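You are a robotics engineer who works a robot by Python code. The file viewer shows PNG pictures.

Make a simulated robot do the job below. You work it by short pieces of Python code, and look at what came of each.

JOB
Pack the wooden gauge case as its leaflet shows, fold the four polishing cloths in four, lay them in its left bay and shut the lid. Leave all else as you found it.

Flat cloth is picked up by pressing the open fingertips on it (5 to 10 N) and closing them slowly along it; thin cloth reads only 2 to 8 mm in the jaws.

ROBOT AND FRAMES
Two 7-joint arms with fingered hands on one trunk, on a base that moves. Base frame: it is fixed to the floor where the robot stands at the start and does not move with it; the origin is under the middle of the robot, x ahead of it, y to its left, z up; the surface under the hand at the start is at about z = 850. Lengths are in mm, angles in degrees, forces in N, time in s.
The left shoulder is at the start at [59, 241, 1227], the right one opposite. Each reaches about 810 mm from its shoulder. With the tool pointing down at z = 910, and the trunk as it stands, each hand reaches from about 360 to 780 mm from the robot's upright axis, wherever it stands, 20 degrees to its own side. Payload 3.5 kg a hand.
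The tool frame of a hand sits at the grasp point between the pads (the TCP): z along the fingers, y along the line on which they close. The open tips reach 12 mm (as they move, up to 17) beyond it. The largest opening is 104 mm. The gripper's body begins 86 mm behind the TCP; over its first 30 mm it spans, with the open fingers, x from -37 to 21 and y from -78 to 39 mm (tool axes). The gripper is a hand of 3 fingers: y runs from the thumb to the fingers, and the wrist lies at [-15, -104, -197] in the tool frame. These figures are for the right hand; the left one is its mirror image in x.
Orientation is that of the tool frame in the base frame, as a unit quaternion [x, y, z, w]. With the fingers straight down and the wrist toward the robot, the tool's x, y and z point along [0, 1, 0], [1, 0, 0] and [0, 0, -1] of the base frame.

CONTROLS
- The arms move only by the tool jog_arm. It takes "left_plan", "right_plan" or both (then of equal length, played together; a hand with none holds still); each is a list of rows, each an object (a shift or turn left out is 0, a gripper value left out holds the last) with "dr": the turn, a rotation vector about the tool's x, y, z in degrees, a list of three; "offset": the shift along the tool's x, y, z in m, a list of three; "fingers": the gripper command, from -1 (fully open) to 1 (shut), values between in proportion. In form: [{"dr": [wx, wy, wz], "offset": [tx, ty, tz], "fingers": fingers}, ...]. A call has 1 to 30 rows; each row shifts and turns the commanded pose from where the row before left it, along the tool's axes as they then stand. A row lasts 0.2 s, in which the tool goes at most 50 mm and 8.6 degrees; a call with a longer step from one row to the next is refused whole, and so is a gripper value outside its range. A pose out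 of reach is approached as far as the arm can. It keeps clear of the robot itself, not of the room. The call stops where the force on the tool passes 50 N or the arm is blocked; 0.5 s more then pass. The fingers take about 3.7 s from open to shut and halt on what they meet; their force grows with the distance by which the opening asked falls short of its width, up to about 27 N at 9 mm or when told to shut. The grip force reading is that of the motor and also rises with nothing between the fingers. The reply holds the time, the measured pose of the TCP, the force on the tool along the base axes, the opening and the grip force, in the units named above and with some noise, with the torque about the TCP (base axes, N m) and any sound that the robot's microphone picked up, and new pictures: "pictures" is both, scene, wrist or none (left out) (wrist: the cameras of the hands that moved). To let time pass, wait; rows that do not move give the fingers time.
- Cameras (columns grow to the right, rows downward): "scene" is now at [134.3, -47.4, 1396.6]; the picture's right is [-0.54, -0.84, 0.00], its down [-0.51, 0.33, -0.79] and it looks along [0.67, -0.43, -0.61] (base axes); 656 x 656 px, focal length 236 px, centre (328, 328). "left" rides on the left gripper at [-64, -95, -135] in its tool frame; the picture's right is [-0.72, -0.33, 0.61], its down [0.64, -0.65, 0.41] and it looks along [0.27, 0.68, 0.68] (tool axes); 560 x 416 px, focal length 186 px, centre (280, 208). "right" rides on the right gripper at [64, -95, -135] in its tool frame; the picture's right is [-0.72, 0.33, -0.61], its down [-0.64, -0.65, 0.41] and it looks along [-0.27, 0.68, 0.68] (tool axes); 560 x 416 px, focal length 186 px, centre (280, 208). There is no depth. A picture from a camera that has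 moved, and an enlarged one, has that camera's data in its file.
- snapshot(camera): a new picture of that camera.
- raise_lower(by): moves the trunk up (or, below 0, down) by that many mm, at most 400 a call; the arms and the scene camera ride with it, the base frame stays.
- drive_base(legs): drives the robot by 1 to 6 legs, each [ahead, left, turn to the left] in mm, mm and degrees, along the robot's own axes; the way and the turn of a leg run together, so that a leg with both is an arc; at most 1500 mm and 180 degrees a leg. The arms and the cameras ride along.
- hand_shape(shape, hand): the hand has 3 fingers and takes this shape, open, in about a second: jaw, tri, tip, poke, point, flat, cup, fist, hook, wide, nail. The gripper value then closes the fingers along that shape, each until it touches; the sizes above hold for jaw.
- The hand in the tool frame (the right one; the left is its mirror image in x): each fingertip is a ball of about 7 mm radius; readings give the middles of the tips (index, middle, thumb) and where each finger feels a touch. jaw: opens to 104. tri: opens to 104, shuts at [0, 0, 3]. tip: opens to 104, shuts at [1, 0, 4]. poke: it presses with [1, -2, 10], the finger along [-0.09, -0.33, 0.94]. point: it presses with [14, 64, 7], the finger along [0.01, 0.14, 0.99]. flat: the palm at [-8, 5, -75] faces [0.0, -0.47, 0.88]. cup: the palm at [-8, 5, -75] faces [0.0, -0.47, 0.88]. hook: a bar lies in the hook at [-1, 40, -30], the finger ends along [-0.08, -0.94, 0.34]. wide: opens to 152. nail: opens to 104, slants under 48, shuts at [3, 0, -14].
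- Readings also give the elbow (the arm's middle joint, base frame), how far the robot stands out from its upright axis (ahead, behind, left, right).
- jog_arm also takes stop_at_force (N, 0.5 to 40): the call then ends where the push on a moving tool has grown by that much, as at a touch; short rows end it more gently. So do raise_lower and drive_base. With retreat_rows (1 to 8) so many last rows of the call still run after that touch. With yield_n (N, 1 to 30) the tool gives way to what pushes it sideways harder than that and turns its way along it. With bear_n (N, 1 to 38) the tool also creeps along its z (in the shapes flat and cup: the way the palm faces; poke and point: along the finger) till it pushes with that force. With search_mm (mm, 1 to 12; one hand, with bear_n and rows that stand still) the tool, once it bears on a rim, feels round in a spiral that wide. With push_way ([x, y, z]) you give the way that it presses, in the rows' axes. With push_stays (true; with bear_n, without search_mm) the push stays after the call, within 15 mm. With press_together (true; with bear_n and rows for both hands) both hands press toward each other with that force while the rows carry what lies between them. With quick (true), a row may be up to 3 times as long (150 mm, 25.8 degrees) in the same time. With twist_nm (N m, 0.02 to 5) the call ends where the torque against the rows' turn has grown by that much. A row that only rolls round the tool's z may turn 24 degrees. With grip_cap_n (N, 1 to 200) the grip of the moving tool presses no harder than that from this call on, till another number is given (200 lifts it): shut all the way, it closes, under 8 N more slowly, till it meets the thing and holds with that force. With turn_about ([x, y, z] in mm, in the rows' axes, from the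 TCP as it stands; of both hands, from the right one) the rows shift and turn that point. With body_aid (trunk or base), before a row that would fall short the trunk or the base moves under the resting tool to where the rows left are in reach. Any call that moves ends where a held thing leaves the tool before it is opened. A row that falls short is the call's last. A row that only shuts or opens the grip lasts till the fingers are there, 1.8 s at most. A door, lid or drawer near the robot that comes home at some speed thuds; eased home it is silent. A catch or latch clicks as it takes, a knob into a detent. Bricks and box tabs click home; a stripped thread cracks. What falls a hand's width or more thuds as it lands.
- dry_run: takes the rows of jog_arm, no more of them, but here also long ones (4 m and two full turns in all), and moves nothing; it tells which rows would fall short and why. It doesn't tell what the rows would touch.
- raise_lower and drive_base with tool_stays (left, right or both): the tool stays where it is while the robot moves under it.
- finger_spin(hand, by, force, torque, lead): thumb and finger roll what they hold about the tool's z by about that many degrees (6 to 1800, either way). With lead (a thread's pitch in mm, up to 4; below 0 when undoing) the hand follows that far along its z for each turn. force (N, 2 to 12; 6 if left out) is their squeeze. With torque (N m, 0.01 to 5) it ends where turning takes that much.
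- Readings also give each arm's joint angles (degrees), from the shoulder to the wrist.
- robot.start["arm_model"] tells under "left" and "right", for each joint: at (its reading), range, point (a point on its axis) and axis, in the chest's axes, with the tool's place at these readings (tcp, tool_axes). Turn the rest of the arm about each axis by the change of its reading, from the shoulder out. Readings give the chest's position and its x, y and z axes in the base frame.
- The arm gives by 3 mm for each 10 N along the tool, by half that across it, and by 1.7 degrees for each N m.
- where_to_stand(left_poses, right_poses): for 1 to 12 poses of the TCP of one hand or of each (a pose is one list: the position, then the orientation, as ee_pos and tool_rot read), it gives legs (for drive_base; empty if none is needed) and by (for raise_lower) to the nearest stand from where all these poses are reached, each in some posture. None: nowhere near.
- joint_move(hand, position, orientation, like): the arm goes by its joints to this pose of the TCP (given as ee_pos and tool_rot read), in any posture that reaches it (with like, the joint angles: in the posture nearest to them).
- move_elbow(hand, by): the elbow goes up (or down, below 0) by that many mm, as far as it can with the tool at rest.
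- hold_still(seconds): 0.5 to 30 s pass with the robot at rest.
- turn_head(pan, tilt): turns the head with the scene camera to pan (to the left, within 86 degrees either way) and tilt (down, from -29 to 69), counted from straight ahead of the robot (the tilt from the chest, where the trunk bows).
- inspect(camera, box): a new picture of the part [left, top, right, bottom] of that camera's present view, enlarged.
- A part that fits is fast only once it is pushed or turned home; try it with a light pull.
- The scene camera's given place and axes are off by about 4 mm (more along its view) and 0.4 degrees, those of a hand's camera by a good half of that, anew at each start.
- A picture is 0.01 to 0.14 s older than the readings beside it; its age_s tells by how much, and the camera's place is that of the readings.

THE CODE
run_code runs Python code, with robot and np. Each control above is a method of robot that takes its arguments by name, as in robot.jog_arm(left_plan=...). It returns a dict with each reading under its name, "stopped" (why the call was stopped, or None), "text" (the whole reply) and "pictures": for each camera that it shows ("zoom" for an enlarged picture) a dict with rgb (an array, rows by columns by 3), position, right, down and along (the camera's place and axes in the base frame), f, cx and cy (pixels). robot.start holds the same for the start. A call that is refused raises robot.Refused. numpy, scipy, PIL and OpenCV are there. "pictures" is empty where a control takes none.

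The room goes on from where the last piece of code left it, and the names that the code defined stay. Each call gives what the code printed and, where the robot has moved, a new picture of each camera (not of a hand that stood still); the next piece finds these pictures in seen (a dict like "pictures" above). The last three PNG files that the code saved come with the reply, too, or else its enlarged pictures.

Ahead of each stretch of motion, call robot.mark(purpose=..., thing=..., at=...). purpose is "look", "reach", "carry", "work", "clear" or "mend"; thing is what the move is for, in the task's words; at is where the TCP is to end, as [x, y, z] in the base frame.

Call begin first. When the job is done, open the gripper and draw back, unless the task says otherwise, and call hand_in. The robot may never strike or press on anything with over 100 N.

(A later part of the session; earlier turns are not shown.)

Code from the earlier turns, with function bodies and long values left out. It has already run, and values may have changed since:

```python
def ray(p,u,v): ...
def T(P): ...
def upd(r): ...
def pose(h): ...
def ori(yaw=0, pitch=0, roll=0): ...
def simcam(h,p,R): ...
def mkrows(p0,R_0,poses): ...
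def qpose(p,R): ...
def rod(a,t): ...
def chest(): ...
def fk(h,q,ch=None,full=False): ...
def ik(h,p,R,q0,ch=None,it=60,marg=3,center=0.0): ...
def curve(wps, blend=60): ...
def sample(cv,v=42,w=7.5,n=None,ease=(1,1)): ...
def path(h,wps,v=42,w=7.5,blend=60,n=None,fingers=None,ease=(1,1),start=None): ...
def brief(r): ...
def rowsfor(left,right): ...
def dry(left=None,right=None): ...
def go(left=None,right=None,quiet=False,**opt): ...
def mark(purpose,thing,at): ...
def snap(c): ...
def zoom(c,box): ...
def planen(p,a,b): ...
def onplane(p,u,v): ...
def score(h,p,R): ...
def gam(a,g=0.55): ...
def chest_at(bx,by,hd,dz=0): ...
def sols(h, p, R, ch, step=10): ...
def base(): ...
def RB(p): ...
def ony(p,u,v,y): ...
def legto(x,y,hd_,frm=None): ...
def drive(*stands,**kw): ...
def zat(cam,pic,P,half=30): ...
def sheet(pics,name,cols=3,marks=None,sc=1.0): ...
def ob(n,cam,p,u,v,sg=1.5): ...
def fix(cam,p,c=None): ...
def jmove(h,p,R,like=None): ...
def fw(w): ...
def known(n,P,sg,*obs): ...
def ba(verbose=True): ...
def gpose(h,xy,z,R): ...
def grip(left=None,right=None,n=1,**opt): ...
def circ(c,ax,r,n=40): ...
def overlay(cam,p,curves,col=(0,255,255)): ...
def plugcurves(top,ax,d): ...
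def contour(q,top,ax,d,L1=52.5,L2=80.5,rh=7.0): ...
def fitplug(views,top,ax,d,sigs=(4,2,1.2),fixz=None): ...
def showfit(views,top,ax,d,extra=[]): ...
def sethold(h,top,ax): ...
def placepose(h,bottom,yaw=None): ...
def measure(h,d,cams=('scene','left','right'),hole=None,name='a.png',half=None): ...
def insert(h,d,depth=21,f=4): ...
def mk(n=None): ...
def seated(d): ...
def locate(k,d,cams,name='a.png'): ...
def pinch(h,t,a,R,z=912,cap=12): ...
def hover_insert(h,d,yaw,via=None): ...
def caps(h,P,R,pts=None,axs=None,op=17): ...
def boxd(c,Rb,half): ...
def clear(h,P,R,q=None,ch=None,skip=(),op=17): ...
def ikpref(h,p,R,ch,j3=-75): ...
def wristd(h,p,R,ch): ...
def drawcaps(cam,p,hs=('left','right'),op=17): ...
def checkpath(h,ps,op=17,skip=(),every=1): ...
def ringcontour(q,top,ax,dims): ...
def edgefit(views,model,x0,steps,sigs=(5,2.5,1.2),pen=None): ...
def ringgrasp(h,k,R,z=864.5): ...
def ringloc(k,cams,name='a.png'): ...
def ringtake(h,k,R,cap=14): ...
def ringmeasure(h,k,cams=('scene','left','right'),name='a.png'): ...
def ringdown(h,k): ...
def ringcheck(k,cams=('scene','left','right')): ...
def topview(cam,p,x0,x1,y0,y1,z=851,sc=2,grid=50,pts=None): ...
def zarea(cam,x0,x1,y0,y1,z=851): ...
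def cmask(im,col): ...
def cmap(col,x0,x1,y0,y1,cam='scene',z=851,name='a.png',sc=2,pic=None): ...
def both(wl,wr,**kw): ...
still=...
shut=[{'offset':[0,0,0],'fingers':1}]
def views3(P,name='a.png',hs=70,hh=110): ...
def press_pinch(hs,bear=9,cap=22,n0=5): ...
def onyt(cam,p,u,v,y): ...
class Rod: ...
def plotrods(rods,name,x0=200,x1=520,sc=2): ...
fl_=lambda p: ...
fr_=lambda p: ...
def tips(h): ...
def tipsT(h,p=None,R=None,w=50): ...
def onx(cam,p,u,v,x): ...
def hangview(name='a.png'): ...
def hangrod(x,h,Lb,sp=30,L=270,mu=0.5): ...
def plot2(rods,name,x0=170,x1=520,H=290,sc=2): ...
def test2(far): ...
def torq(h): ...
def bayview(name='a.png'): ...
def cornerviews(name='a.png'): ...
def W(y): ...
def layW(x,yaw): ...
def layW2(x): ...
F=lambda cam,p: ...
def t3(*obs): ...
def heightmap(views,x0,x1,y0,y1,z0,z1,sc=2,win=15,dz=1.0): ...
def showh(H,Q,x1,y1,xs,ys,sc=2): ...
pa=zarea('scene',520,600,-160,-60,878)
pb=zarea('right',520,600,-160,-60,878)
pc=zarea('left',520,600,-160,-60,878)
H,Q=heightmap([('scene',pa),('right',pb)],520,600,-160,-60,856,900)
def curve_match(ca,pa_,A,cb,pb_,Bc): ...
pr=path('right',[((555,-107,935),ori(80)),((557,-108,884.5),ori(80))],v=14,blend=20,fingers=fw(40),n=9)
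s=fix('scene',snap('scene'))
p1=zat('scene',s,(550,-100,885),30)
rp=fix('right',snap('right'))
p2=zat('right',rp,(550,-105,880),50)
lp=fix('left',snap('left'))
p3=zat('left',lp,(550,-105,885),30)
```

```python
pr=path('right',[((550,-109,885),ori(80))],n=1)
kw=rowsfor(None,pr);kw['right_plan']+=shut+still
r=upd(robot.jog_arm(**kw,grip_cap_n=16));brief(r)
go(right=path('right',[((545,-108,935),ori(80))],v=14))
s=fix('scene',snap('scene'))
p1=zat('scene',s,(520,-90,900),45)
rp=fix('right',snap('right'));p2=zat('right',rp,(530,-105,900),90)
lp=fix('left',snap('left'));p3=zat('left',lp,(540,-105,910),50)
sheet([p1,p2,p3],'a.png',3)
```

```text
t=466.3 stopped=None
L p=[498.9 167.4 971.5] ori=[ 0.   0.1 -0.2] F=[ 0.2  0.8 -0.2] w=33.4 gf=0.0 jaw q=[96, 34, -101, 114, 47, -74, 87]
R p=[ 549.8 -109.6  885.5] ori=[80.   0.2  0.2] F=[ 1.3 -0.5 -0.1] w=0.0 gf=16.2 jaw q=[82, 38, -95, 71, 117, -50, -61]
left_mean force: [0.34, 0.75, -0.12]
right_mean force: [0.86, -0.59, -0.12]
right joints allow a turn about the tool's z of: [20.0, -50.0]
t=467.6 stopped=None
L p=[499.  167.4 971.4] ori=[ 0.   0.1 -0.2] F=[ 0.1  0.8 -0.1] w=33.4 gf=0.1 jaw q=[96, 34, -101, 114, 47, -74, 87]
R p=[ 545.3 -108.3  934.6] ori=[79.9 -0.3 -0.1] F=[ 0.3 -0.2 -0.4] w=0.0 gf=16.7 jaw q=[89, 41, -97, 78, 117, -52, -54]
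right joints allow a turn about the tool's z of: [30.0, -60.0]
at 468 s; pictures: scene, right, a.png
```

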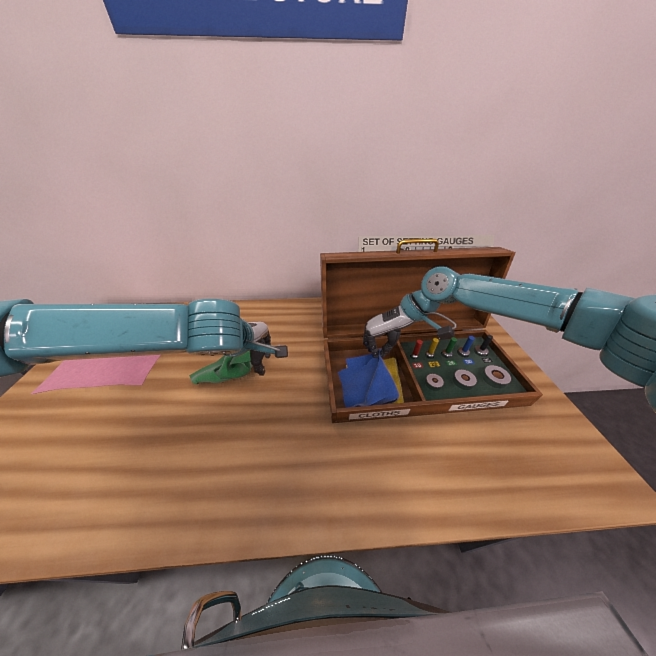

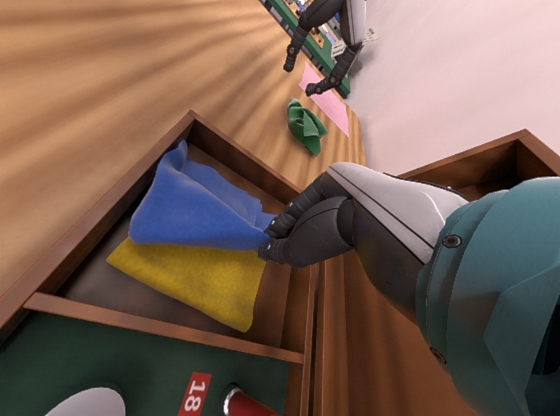

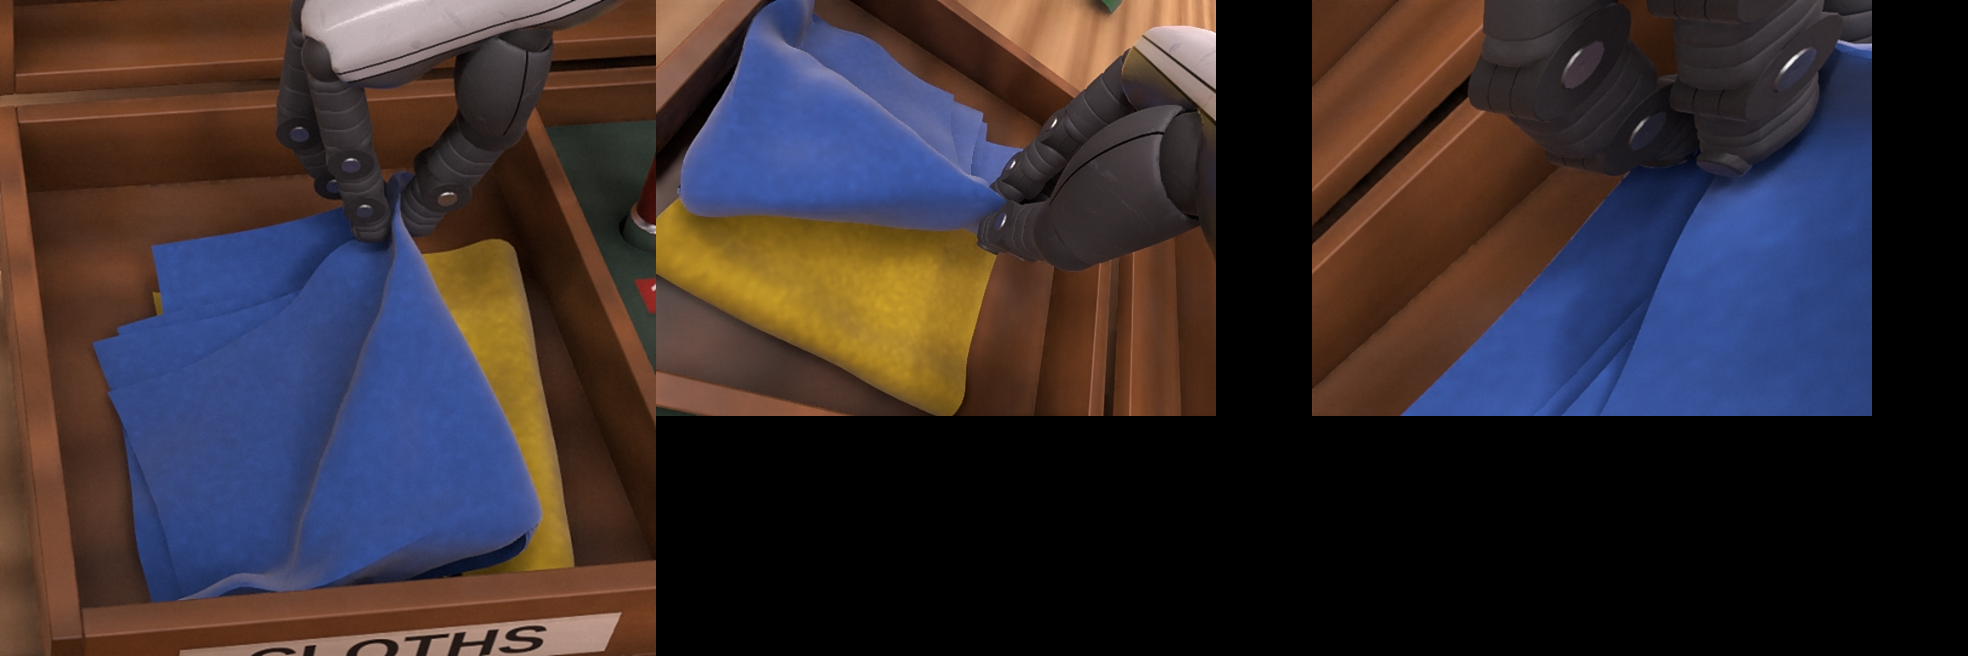

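```python
pr=path('right',[((505,-92,1000),ori(80)),((485,-75,1100),ori(70)),((480,-65,1190),ori(55))],v=24,blend=60)
checkpath('right',pr,op=5,skip=[('index','case'),('thumb','case')])
if dry(right=pr): go(right=pr)
s=fix('scene',snap('scene'))
p1=zat('scene',s,(480,-65,1020),110)
sheet([p1,snap('right'),snap('left')],'a.png',3)
```

```text
((56.7, 'fingers/case'), np.float64(0.2)) max ik err 0.2 [124.  46. -96. 104. 109. -62.   5.]
14 rows: every row is in reach
t=471.1 stopped=None
L p=[499.  167.4 971.4] ori=[ 0.   0.  -0.2] F=[0.1 0.5 0.3] w=33.4 gf=0.0 jaw q=[96, 34, -101, 114, 47, -74, 87]
R p=[ 478.8  -64.8 1190.5] ori=[55.1 -0.   0. ] F=[ 0.5 -0.1 -0.7] w=0.0 gf=15.9 jaw q=[124, 46, -96, 104, 109, -62, 6]
right joints allow a turn about the tool's z of: [180.0, -100.0]
at 471 s; pictures: scene, right, a.png
```

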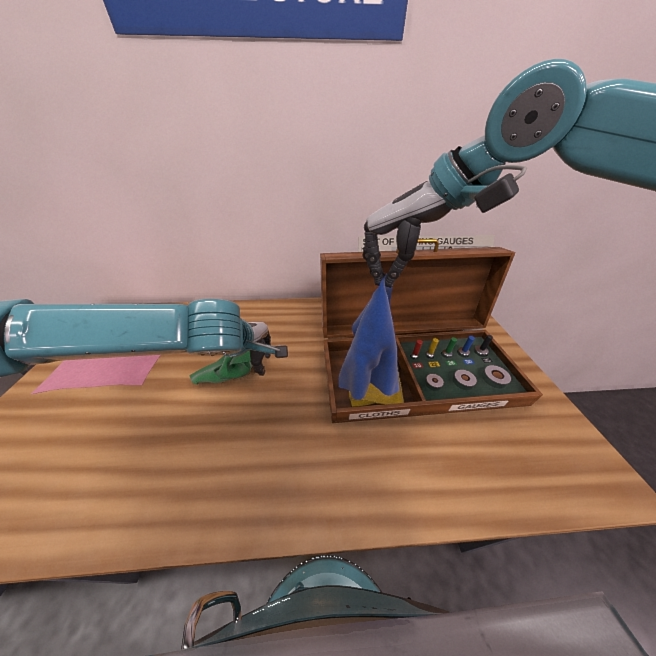

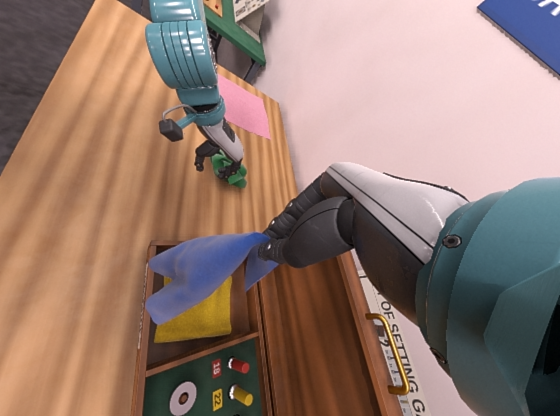

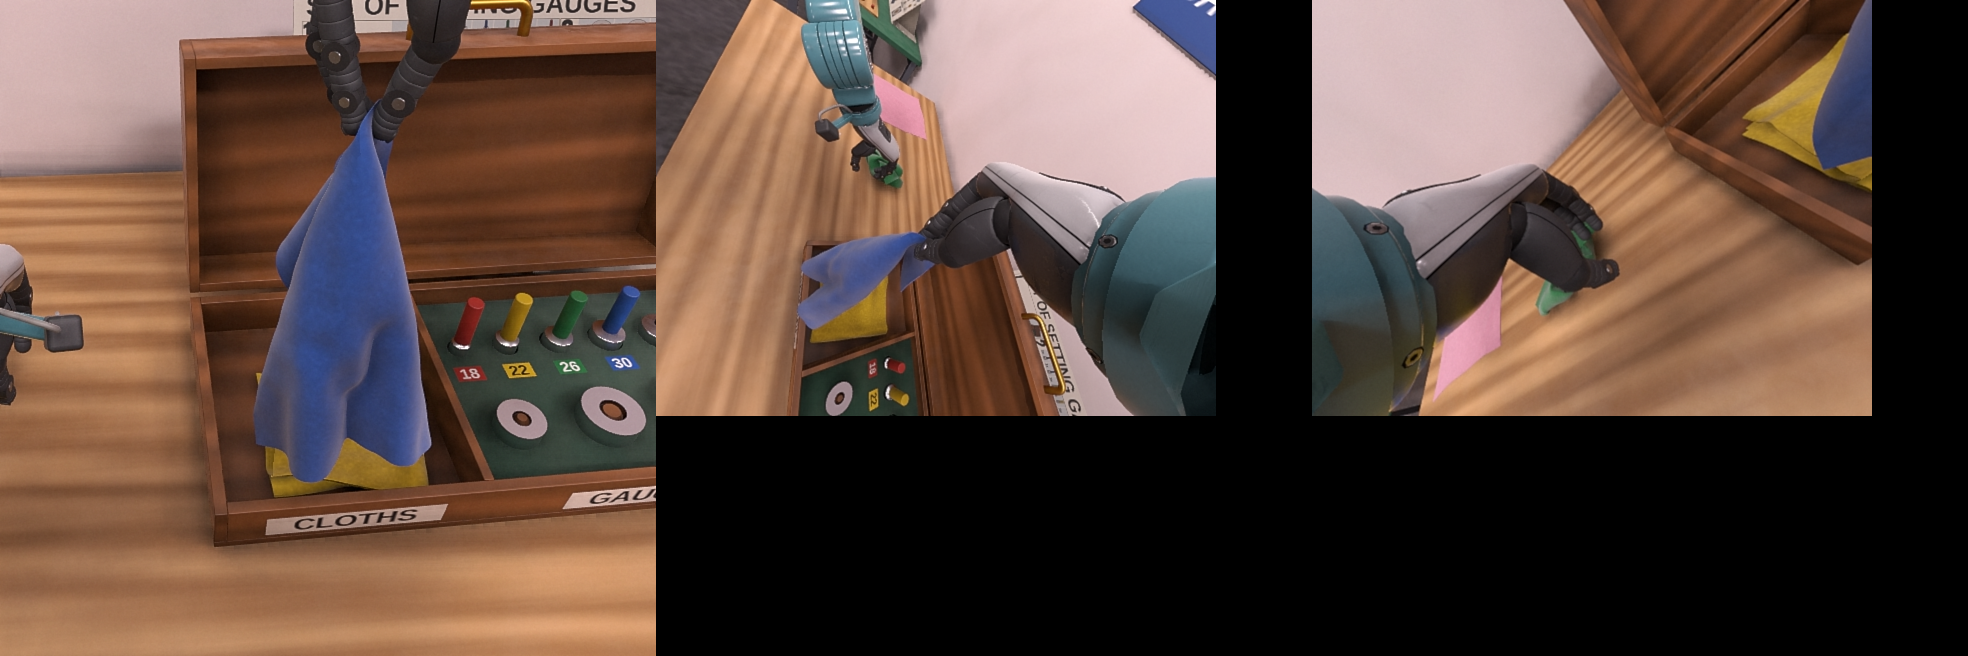

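```python
mark('mend','blue polishing cloth',(225,125,1245))
pr=path('right',[((455,-50,1235),ori(85)),((428,-30,1245),ori(120))],v=30,w=7,blend=40)
checkpath('right',pr,op=5)
ok=dry(right=pr)
# left candidate
d=np.array([np.cos(np.radians(30)),np.sin(np.radians(30)),0])
C=np.array([428,-30,1245.])+35*d-[0,0,125]
Rl=ori(-60,0,-55)
pl=path('left',[(C-Rl[:,2]*90+[0,30,-20],ori(-50,0,-45)),(C,Rl)],v=40)
checkpath('left',pl,op=15);dry(left=pl)
```

```text
((199.9, 'fingers/lid'), np.float64(0.0)) max ik err 0.0 [116.  29. -80.  79. 137. -94. -57.]
11 rows: every row is in reach
((109.9, 'palm/lid'), np.float64(0.0)) max ik err 0.2 [ 86.  14. -72.  65. 130. -69.   0.]
13 rows: every row is in reach
at 472 s; pictures: scene
```

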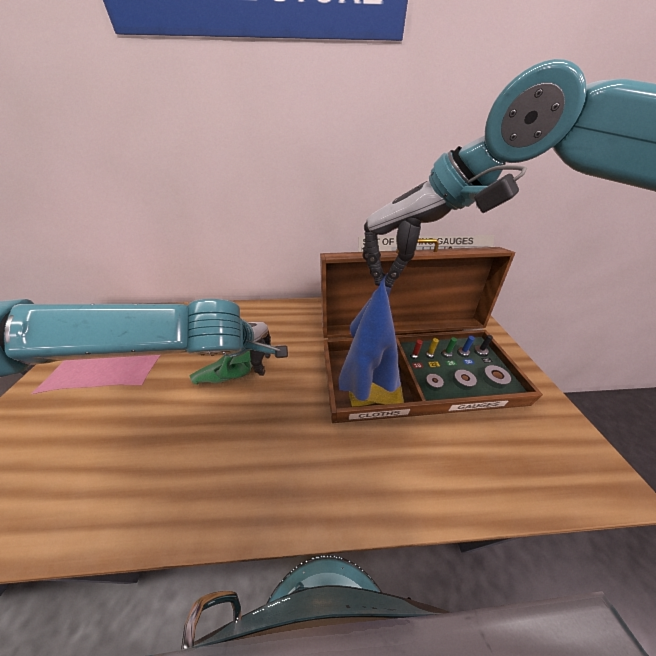

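```python
go(right=pr,quiet=True)
r=drive((-205,205,0))
s=fix('scene',snap('scene'));P=pose('right')[0]
p1=zat('scene',s,P-[0,0,140],110)
sheet([p1,snap('right'),snap('left')],'a.png',3)
```

```text
t=478.9 stopped=None
L p=[296.5 315.5 971.6] ori=[-1.7 -0.2 -0.1] F=[-0.   0.1  0.2] w=33.4 gf=0.1 jaw q=[96, 34, -101, 113, 48, -74, 87]
R p=[ 220.2  119.7 1245.2] ori=[118.1  -0.   -0.3] F=[ 0.5 -0.4 -0.4] w=0.0 gf=16.4 jaw q=[116, 30, -80, 79, 137, -94, -57]
base [-204.1  213.6    0. ]
at 479 s; pictures: scene, right, left, a.png
```

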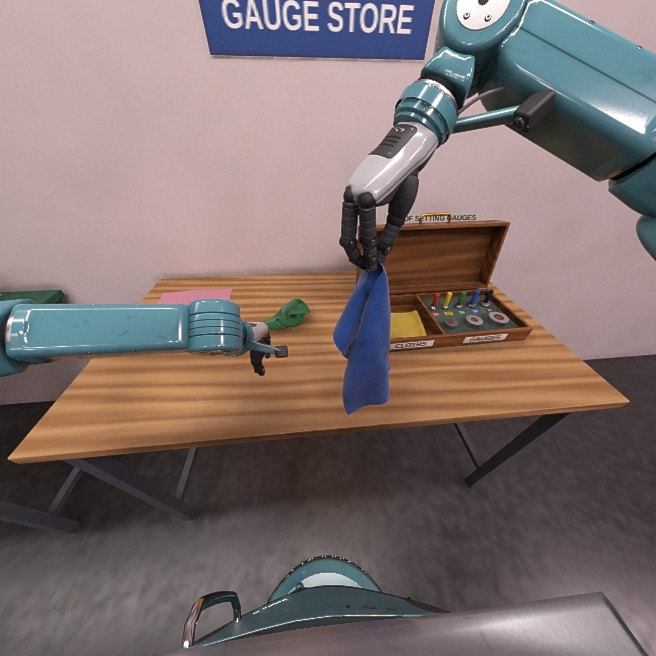

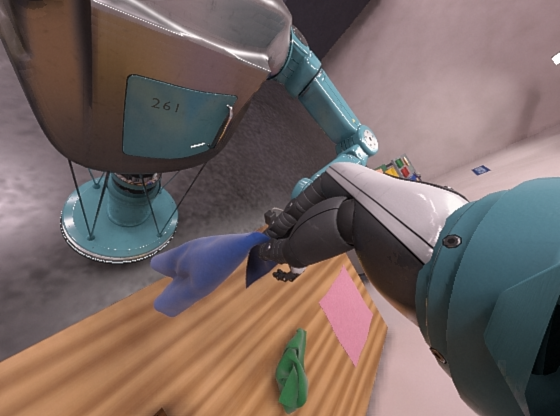

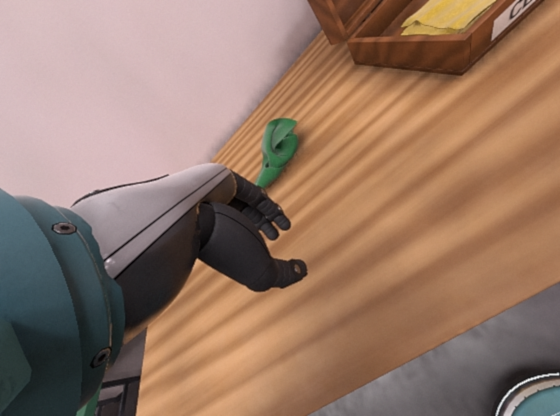

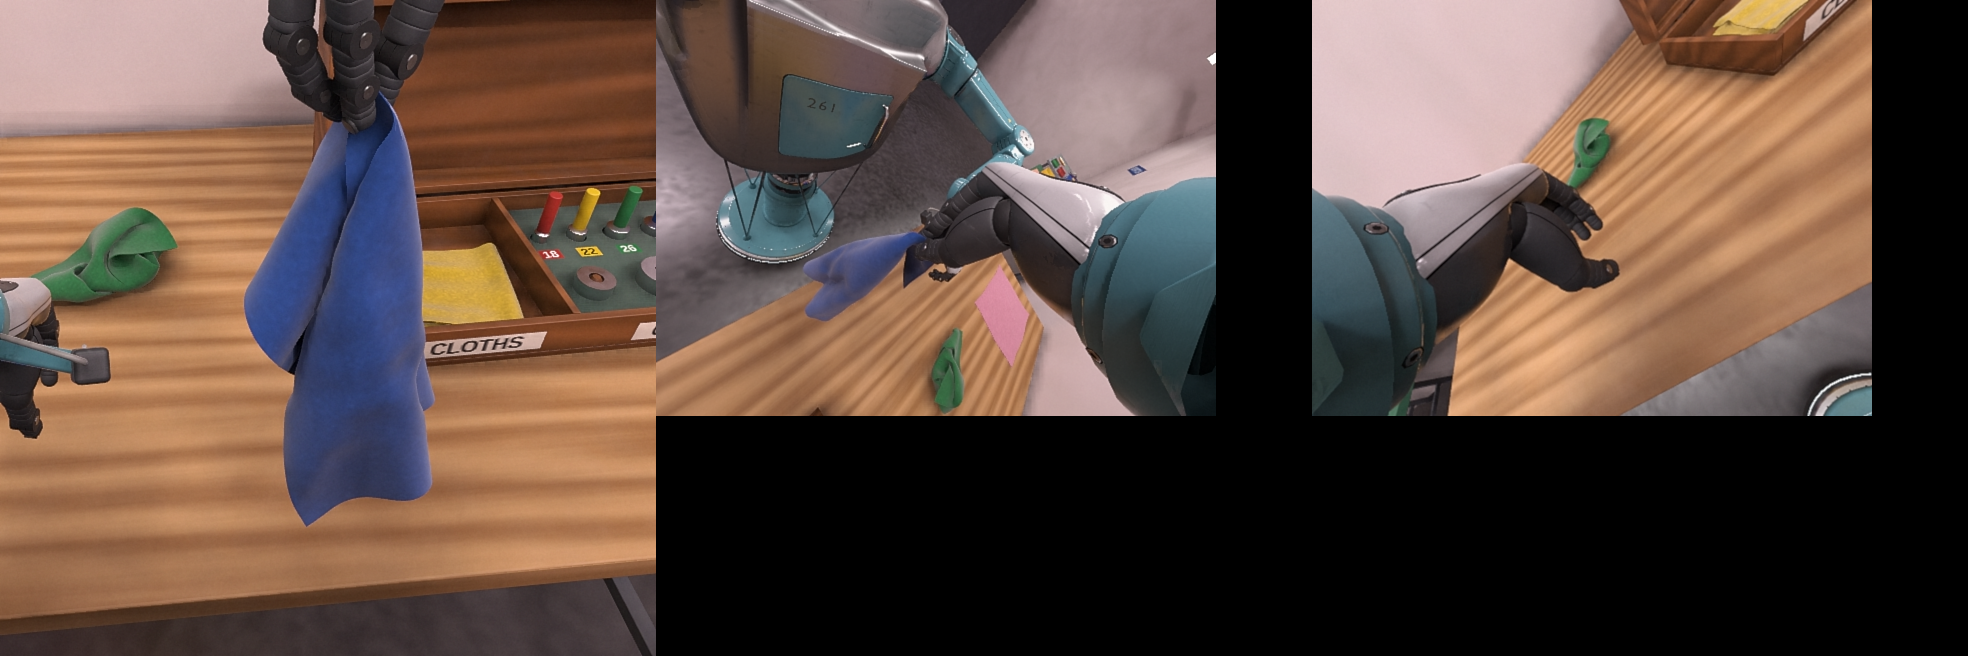

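```python
def onsph(cam,p,u,v,C,r):
    o,d=ray(fix(cam,p),u,v);o=T(o);d=T(d);d=d/np.linalg.norm(d);b=(np.array(C)-o)@d;h=r*r-(np.linalg.norm(np.array(C)-o)**2-b*b)
    return [np.round(o+d*(b+s_*np.sqrt(max(h,0))),1) for s_ in(-1,1)]
for r_ in (280,290,300): print(r_,onsph('scene',p1,306,526,P,r_))
for r_ in (255,265): print('lobe',r_,onsph('scene',p1,425,495,P,r_))
for r_ in (125,135): print('C4',r_,onsph('scene',p1,295,372,P,r_))
rp=fix('right',snap('right'));p2=zoom('right',[130,215,290,334])
pz=zat('scene',s,(215,145,990),40)
sheet([pz,p2],'a.png',2)
```

```text
280 [array([ -32.6,  194.7, 1339.6]), array([177.3, 129.9, 968.7])]
290 [array([ -38.8,  196.6, 1350.6]), array([183.6, 127.9, 957.6])]
300 [array([ -44.9,  198.5, 1361.4]), array([189.7, 126. , 946.8])]
lobe 255 [array([ -17.5,  177.2, 1317.5]), array([ 172.8,   58.6, 1002.2])]
lobe 265 [array([ -23.9,  181.2, 1328.1]), array([179.2,  54.6, 991.6])]
C4 125 [array([ 118.5,  161. , 1185.4]), array([ 156.1,  152.1, 1142.9])]
C4 135 [array([  99. ,  165.6, 1207.4]), array([ 175.6,  147.5, 1120.8])]
at 482 s; pictures: a.png
```

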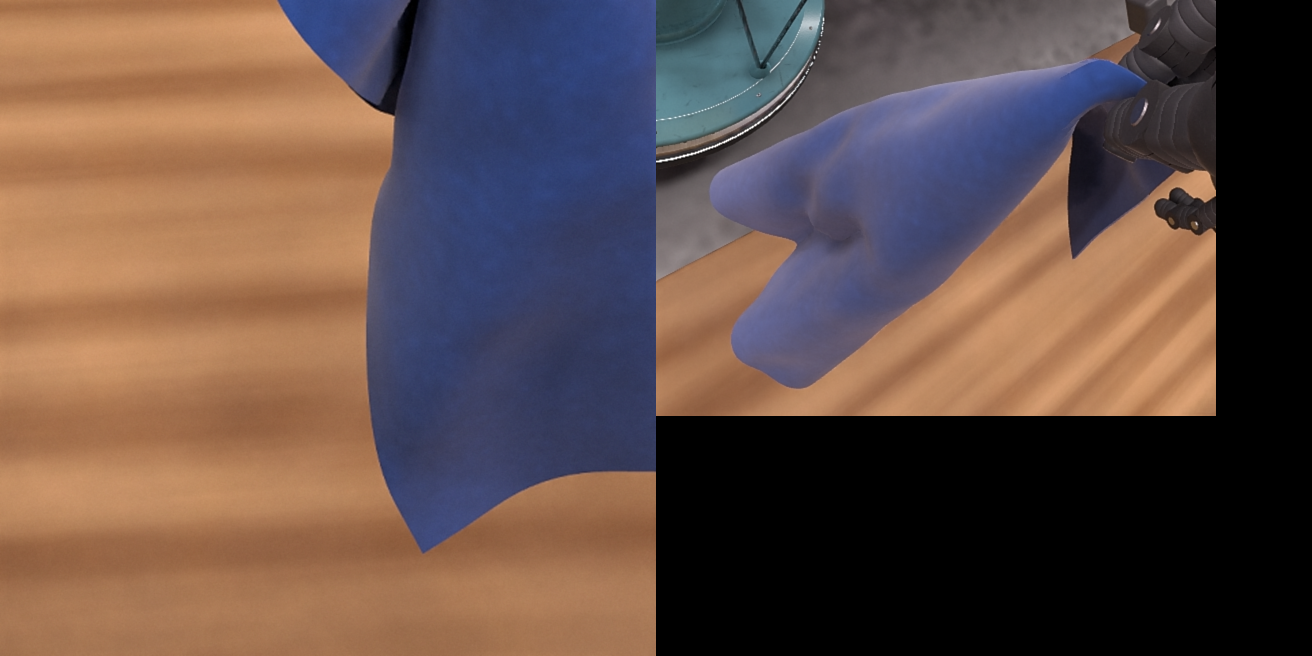

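```python
C3=np.array([183,128,958.])
Rl=ori(-10,0,-85)
G=C3+[0,-12,18]
pl=path('left',[((230,290,985),ori(-5,0,-50)),(G-Rl[:,2]*105,Rl)],v=40,w=8,blend=50,fingers=fw(45))
pl2=path('left',[(G,Rl)],start=pl[-1][:2])
checkpath('left',pl+pl2,op=22);ok=dry(left=pl+pl2)
```

```text
((66.9, 'elbow/table'), np.float64(0.2)) max ik err 0.2 [ 33.  29. -66. 109.  13.  -7. 109.]
17 rows: every row is in reach
at 483 s; pictures: scene
```

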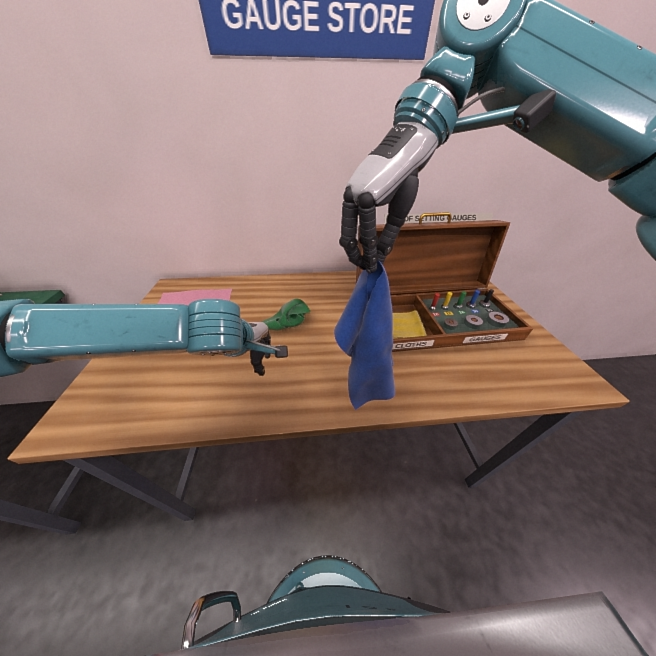

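```python
mark('mend','blue polishing cloth',G)
go(left=pl)
import time
time.sleep(2)
s=fix('scene',snap('scene'));lp=fix('left',snap('left'))
pz=zat('scene',s,(185,135,985),40);pL=zat('left',lp,(185,125,985),70)
sheet([pz,pL,lp],'a.png',3)
```

```text
t=486.1 stopped=None
L p=[200.9 219.  984.7] ori=[ -9.9  -0.1 -84.9] F=[ 0.   1.  -2.8] w=44.5 gf=0.1 jaw q=[39, 48, -69, 112, 22, 5, 112]
R p=[ 220.1  119.8 1245.1] ori=[118.1  -0.   -0.3] F=[ 0.4 -0.5 -0.5] w=0.0 gf=16.3 jaw q=[116, 30, -80, 79, 137, -94, -57]
left joints allow a turn about the tool's z of: [350.0, -190.0]
at 487 s; pictures: scene, left, a.png
```

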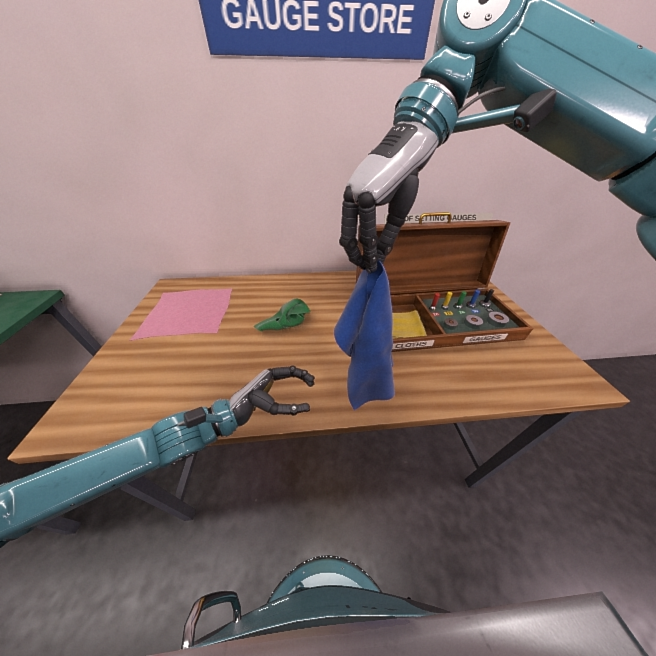

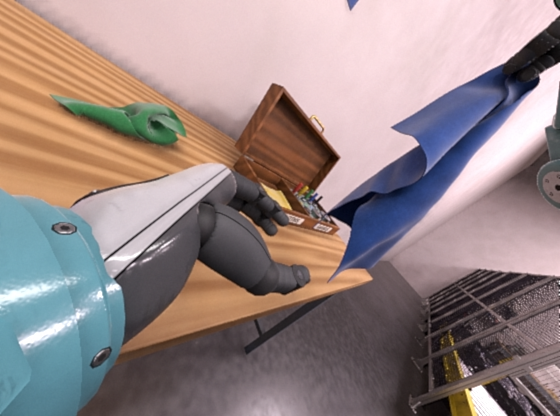

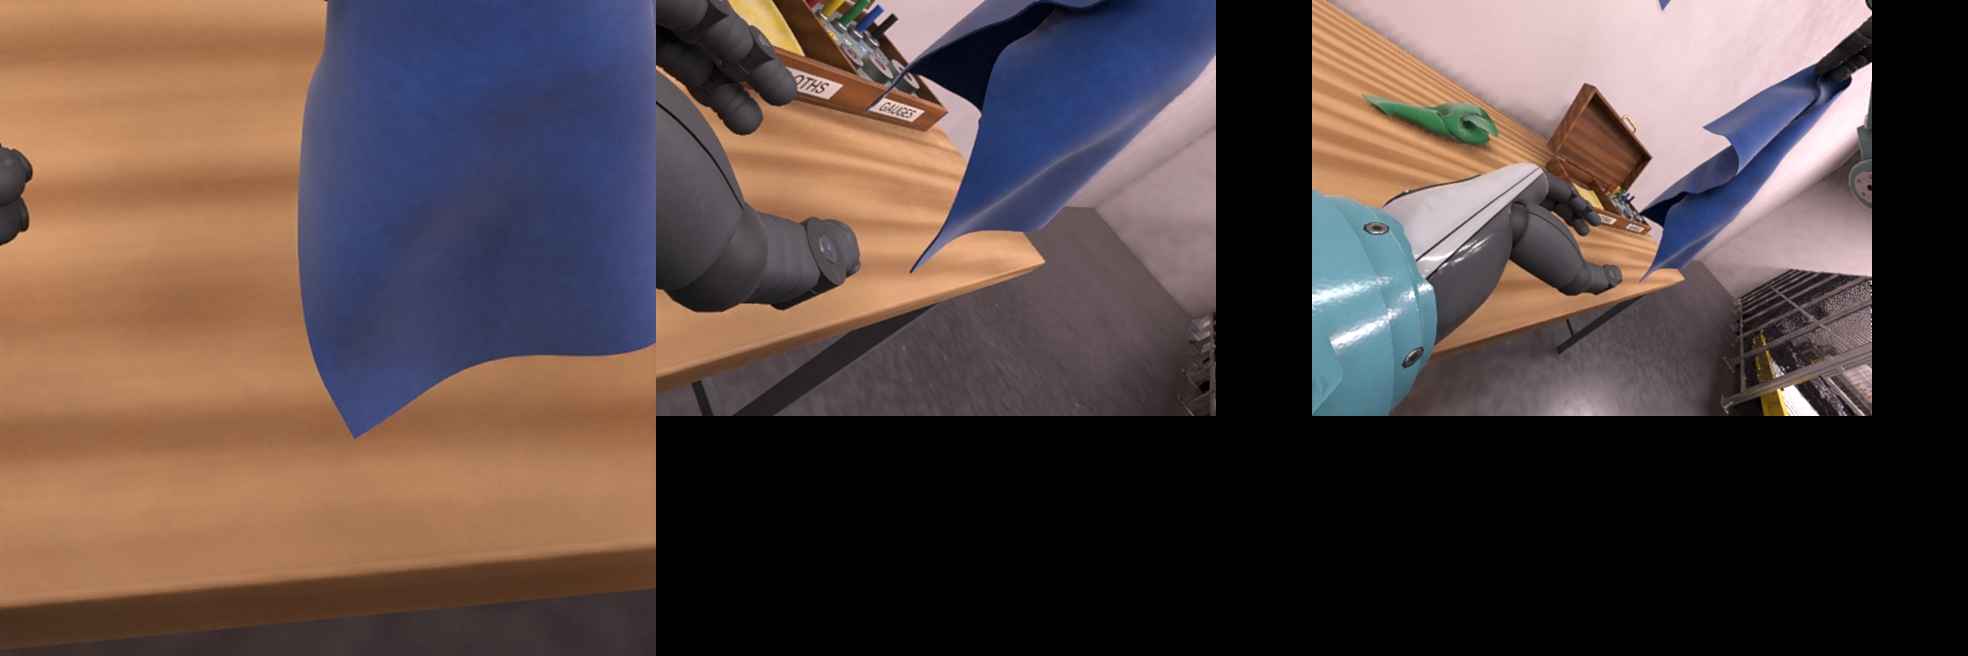

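```python
print(t3(('scene',pz,354,439),('left',pL,256,273)))
print('side');curve_match('scene',pz,[(330,395),(312,350),(301,290),(298,220),(305,120)],'left',pL,[(256,273),(285,232),(307,178),(323,115),(332,80),(350,42)])
print('bottom');curve_match('scene',pz,[(395,413),(440,382),(500,358),(560,355)],'left',pL,[(256,273),(280,252),(300,238),(325,231),(375,231)])
```

```text
(array([170.4, 129.8, 961.2]), [0.1, 0.1])
side
(330, 395) [173.2 136.1 976.7] [0.1 0.1] [274. 247.]
(312, 350) [177.1 140.6 990.6] [0.1 0.1] [291. 218.]
(301, 290) [ 183.9  143.  1004.6] [0.1 0.1] [306. 182.]
(298, 220) [ 193.5  143.1 1018.1] [0.2 0.2] [317. 140.]
(305, 120) [ 207.5  140.3 1035.3] [0.1 0.1] [330.  86.]
bottom
(395, 413) [172.9 120.  966.9] [0. 0.] [272. 259.]
(440, 382) [174.8 109.9 976. ] [0. 0.] [294. 242.]
(500, 358) [173.3  97.3 986.7] [0.1 0.1] [325. 231.]
(560, 355) [175.8  82.  982. ] [0. 0.] [324. 231.]
at 487 s; pictures: none, as the robot has not moved
```

```python
Rl=ori(0,-8,-100);G=np.array([175,125,980.])
pl=path('left',[(G-Rl[:,2]*45,Rl),(G,Rl)],v=22,w=6,blend=20,fingers=fw(36))
checkpath('left',pl,op=20)
if dry(left=pl): go(left=pl)
s=fix('scene',snap('scene'));lp=fix('left',snap('left'))
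pz=zat('scene',s,G,25);pL=zat('left',lp,G,45)
sheet([pz,pL],'a.png',2)
```

```text
((20.6, 'elbow/table'), np.float64(0.1)) max ik err 0.3 [  9.  19. -49. 110.  16.  -4. 101.]
8 rows: every row is in reach
t=488.7 stopped=None
L p=[174.8 124.6 980.4] ori=[  -0.1   -7.9 -100.2] F=[-1.1  1.8 -2.6] w=35.7 gf=0.1 jaw q=[9, 19, -49, 110, 17, -4, 100]
R p=[ 220.1  119.8 1245. ] ori=[118.1  -0.   -0.3] F=[ 0.4 -0.3 -0.4] w=0.0 gf=16.0 jaw q=[116, 30, -80, 79, 137, -94, -57]
left joints allow a turn about the tool's z of: [360.0, -190.0]
at 489 s; pictures: scene, left, a.png
```

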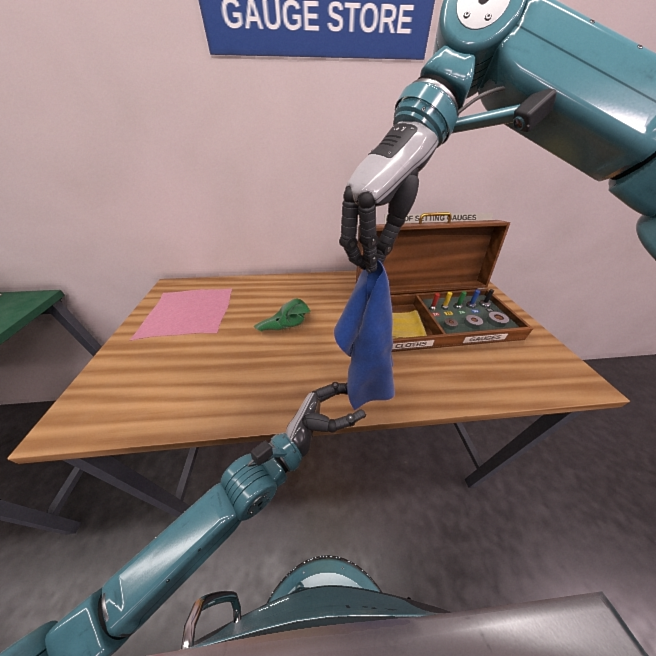

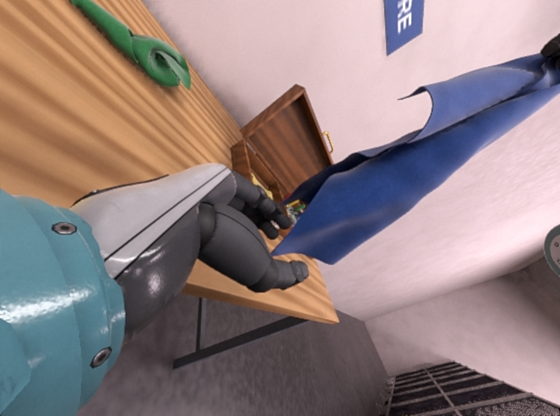

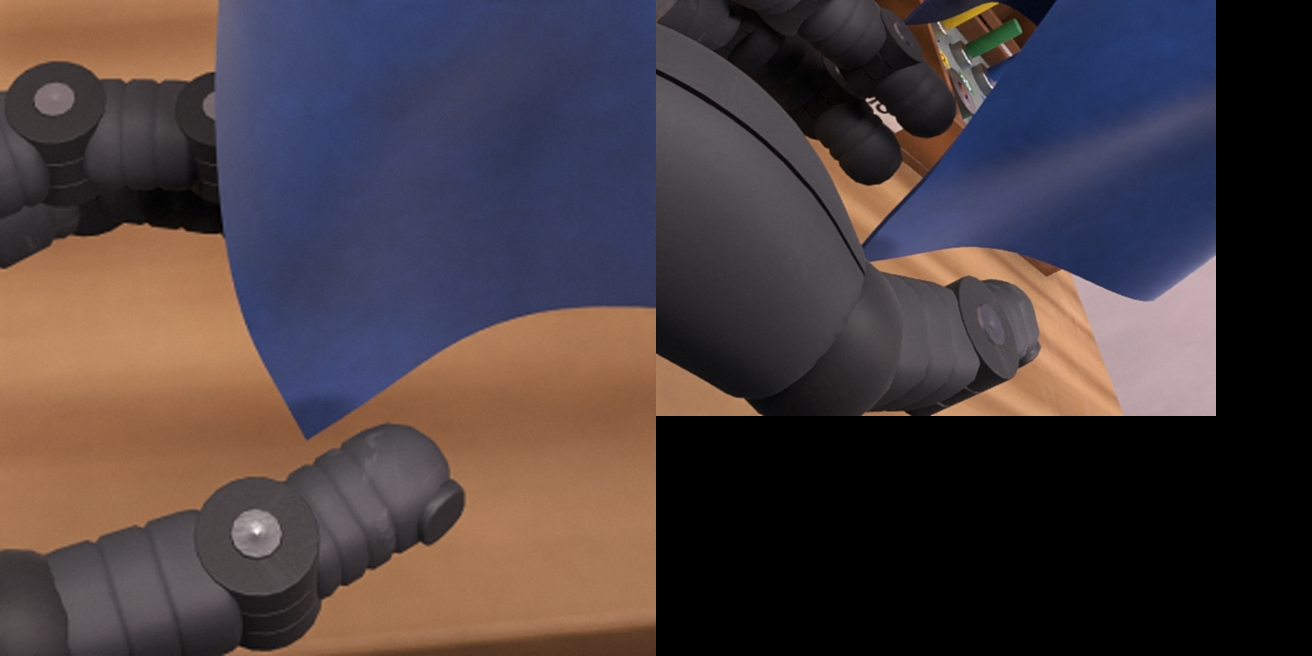

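```python
r=upd(robot.jog_arm(left_plan=shut+still,grip_cap_n=18));brief(r)
pl,pr=both([((185,235,1040),ori(0,0,-70)),((200,300,1170),ori(0,0,-15)),((205,290,1255),ori(0,0,30))],
           [((222,100,1215),ori(95)),((225,95,1150),ori(60,0,8)),((222,125,1090),ori(30,0,25))],v=36,w=8,blend=60)
print([round(np.linalg.norm(a[0]-b[0])) for a,b in zip(pl,pr)])
checkpath('left',pl,op=5);checkpath('right',pr,op=5)
ok=dry(pl,pr)
```

```text
t=491.5 stopped=None
L p=[174.8 125.  980.6] ori=[  -0.1   -7.9 -100.2] F=[-0.9  2.5 -2.6] w=0.0 gf=17.8 jaw q=[9, 19, -49, 110, 17, -4, 100]
R p=[ 220.1  119.8 1244.9] ori=[118.1  -0.   -0.3] F=[ 0.5 -0.2 -0.7] w=0.0 gf=15.8 jaw q=[116, 30, -80, 79, 137, -94, -57]
left_mean force: [-0.18, 2.1, -2.49]
right_mean force: [0.31, -0.46, -0.5]
left joints allow a turn about the tool's z of: [360.0, -190.0]
[259, 245, 233, 222, 211, 203, 196, 191, 188, 188, 191, 194, 198, 203, 207, 214, 222, 230, 234]
((29.4, 'elbow/table'), np.float64(0.0)) max ik err 5.3 [ 139.   11.  -94.  103.   92. -110.   73.]
((225.3, 'thumb/table'), np.float64(0.1)) max ik err 0.1 [ 116.   53. -106.  122.   92.  -40.   49.]
19 rows: every row is in reach
at 492 s; pictures: scene, left
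```

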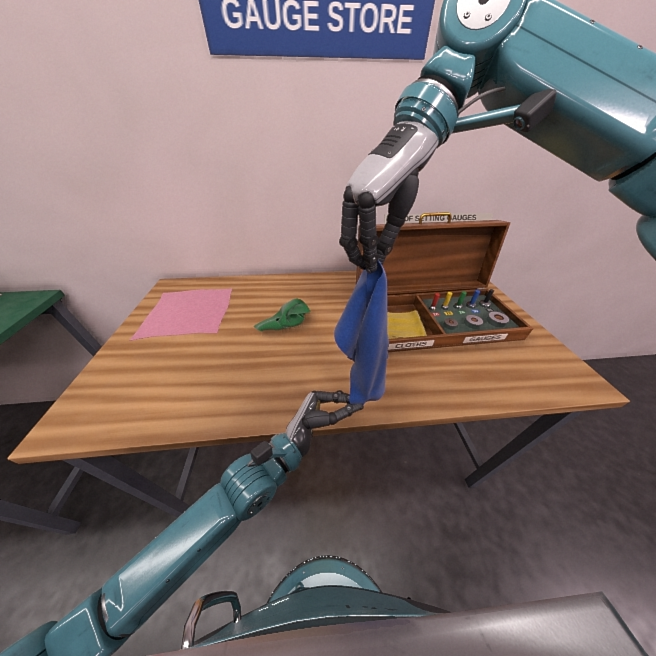

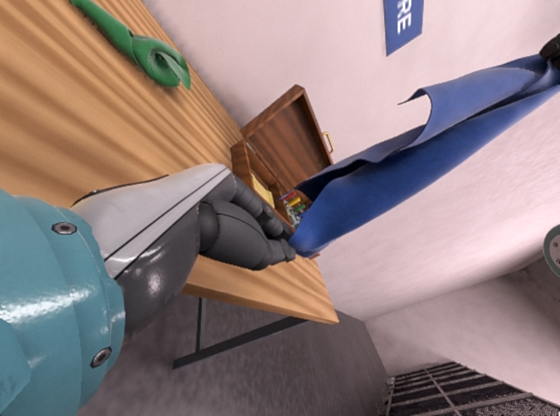

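```python
mark('mend','blue polishing cloth',(205,290,1255))
go(pl,pr)
s=fix('scene',snap('scene'))
p1=zat('scene',s,(215,220,1100),130)
sheet([p1,snap('left'),snap('right')],'a.png',3)
```

```text
t=496.4 stopped=None
L p=[ 205.1  289.9 1255.2] ori=[ 0.2 -0.1 30. ] F=[-0.4 -0.4  0.9] w=0.0 gf=18.0 jaw q=[134, 11, -89, 103, 88, -115, 73]
R p=[ 222.   125.3 1090.3] ori=[29.9  0.2 25.2] F=[-0.2 -0.1  0.5] w=0.0 gf=16.0 jaw q=[114, 54, -105, 122, 91, -41, 49]
left joints allow a turn about the tool's z of: [140.0, -70.0]
right joints allow a turn about the tool's z of: [170.0, -190.0]
at 497 s; pictures: scene, right, left, a.png
```

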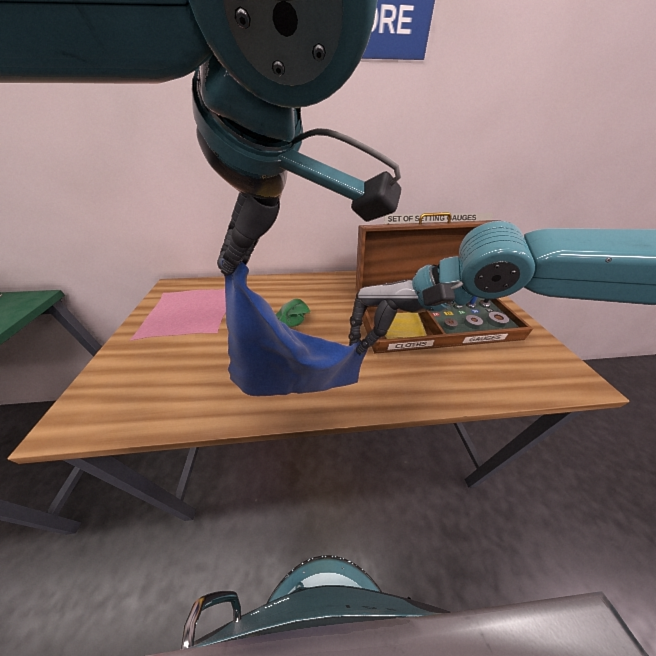

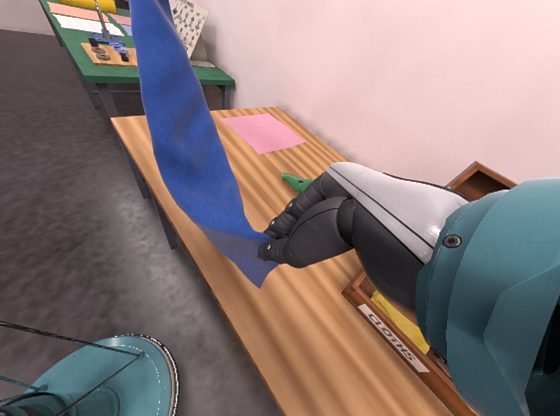

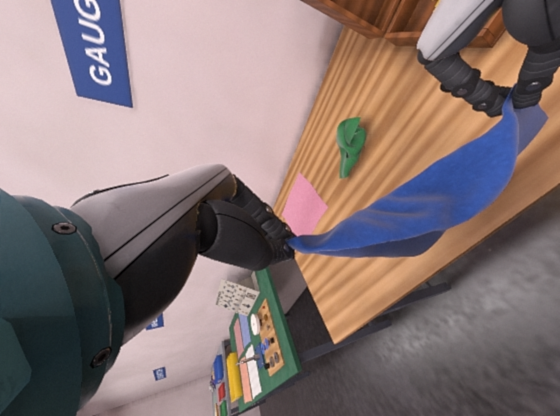

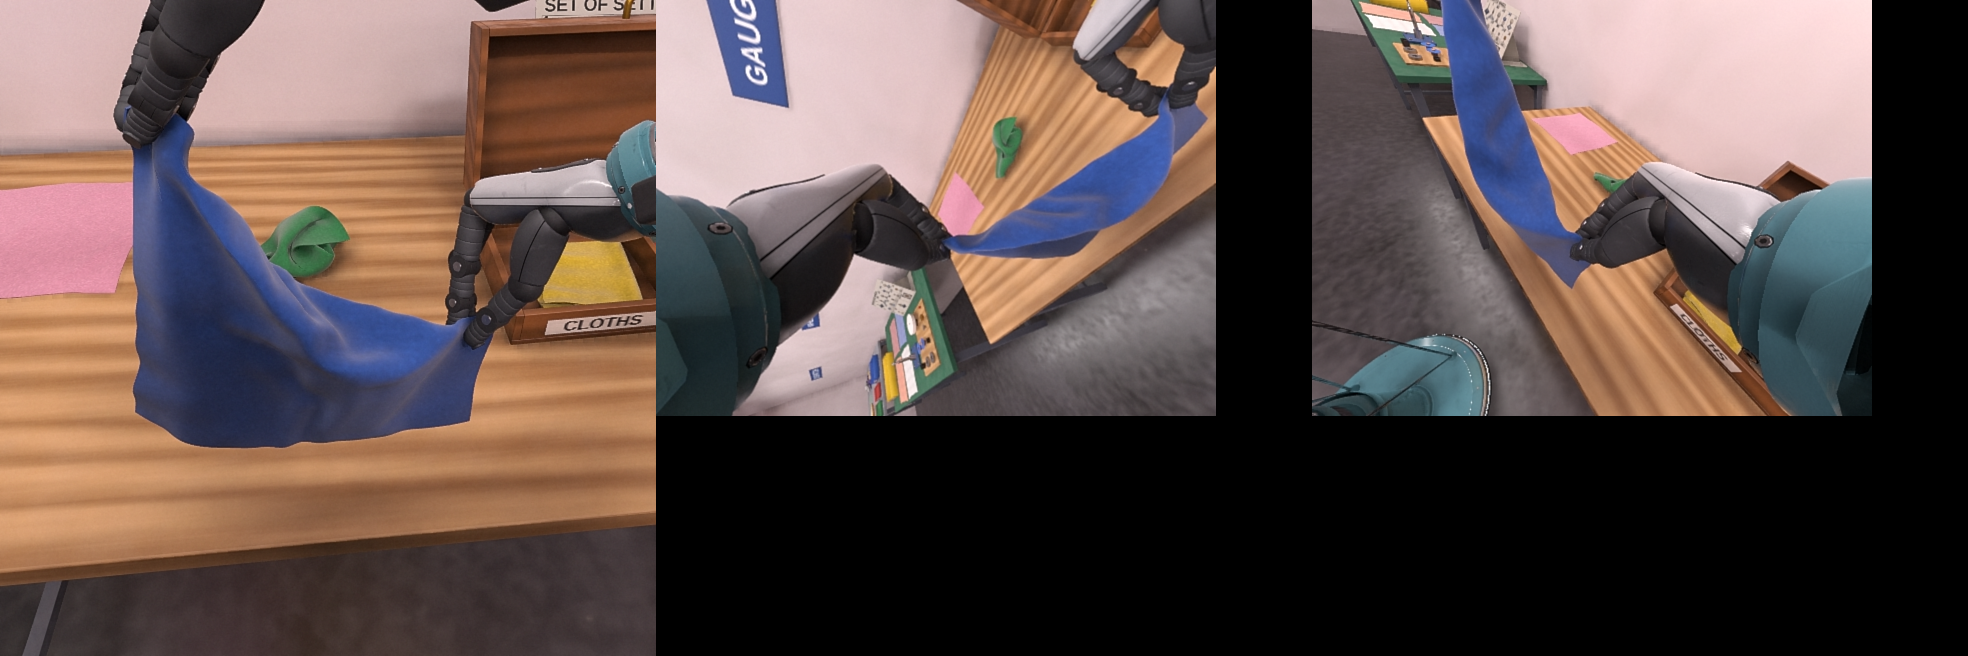

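```python
mark('mend','blue polishing cloth',(215,130,1010))
pr=path('right',[((222,110,1070),ori(20,0,40)),((215,125,1015),ori(5,0,80))],v=22,w=7,blend=30)
checkpath('right',pr,op=22)
if dry(right=pr):
    grip(right=fw(42))
    go(right=pr)
time.sleep(2.4)
s=fix('scene',snap('scene'))
p1=zat('scene',s,(205,280,1080),100)
sheet([p1,snap('left'),snap('right')],'a.png',3)
```

```text
((126.0, 'wrist/table'), np.float64(0.2)) max ik err 0.2 [  80.   63. -112.  119.   82.   20.   67.]
11 rows: every row is in reach
t=498.0 stopped=None
L p=[ 205.1  290.  1254.9] ori=[ 0.2 -0.  29.9] F=[-0.7 -0.3  0.9] w=0.0 gf=18.8 jaw q=[134, 11, -89, 103, 88, -115, 73]
R p=[ 222.1  125.2 1090.5] ori=[29.9  0.2 25.1] F=[-0.1 -0.1  0.6] w=41.8 gf=0.0 jaw q=[114, 54, -105, 122, 91, -41, 49]
left_mean force: [-0.78, -0.04, 1.04]
right_mean force: [-0.16, -0.04, 0.48]
right joints allow a turn about the tool's z of: [170.0, -190.0]
t=500.8 stopped=None
L p=[ 204.9  289.9 1254.9] ori=[ 0.2 -0.  29.9] F=[-0.5 -0.1  0.9] w=0.0 gf=18.1 jaw q=[134, 11, -89, 103, 88, -115, 73]
R p=[ 214.2  123.8 1014.5] ori=[ 5.1 -0.3 79.9] F=[-1.4 -0.2  0.2] w=41.8 gf=0.1 jaw q=[28, 59, -50, 119, 122, -8, 15]
right joints allow a turn about the tool's z of: [0.0, -180.0]
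at 504 s; pictures: scene, right, a.png
```

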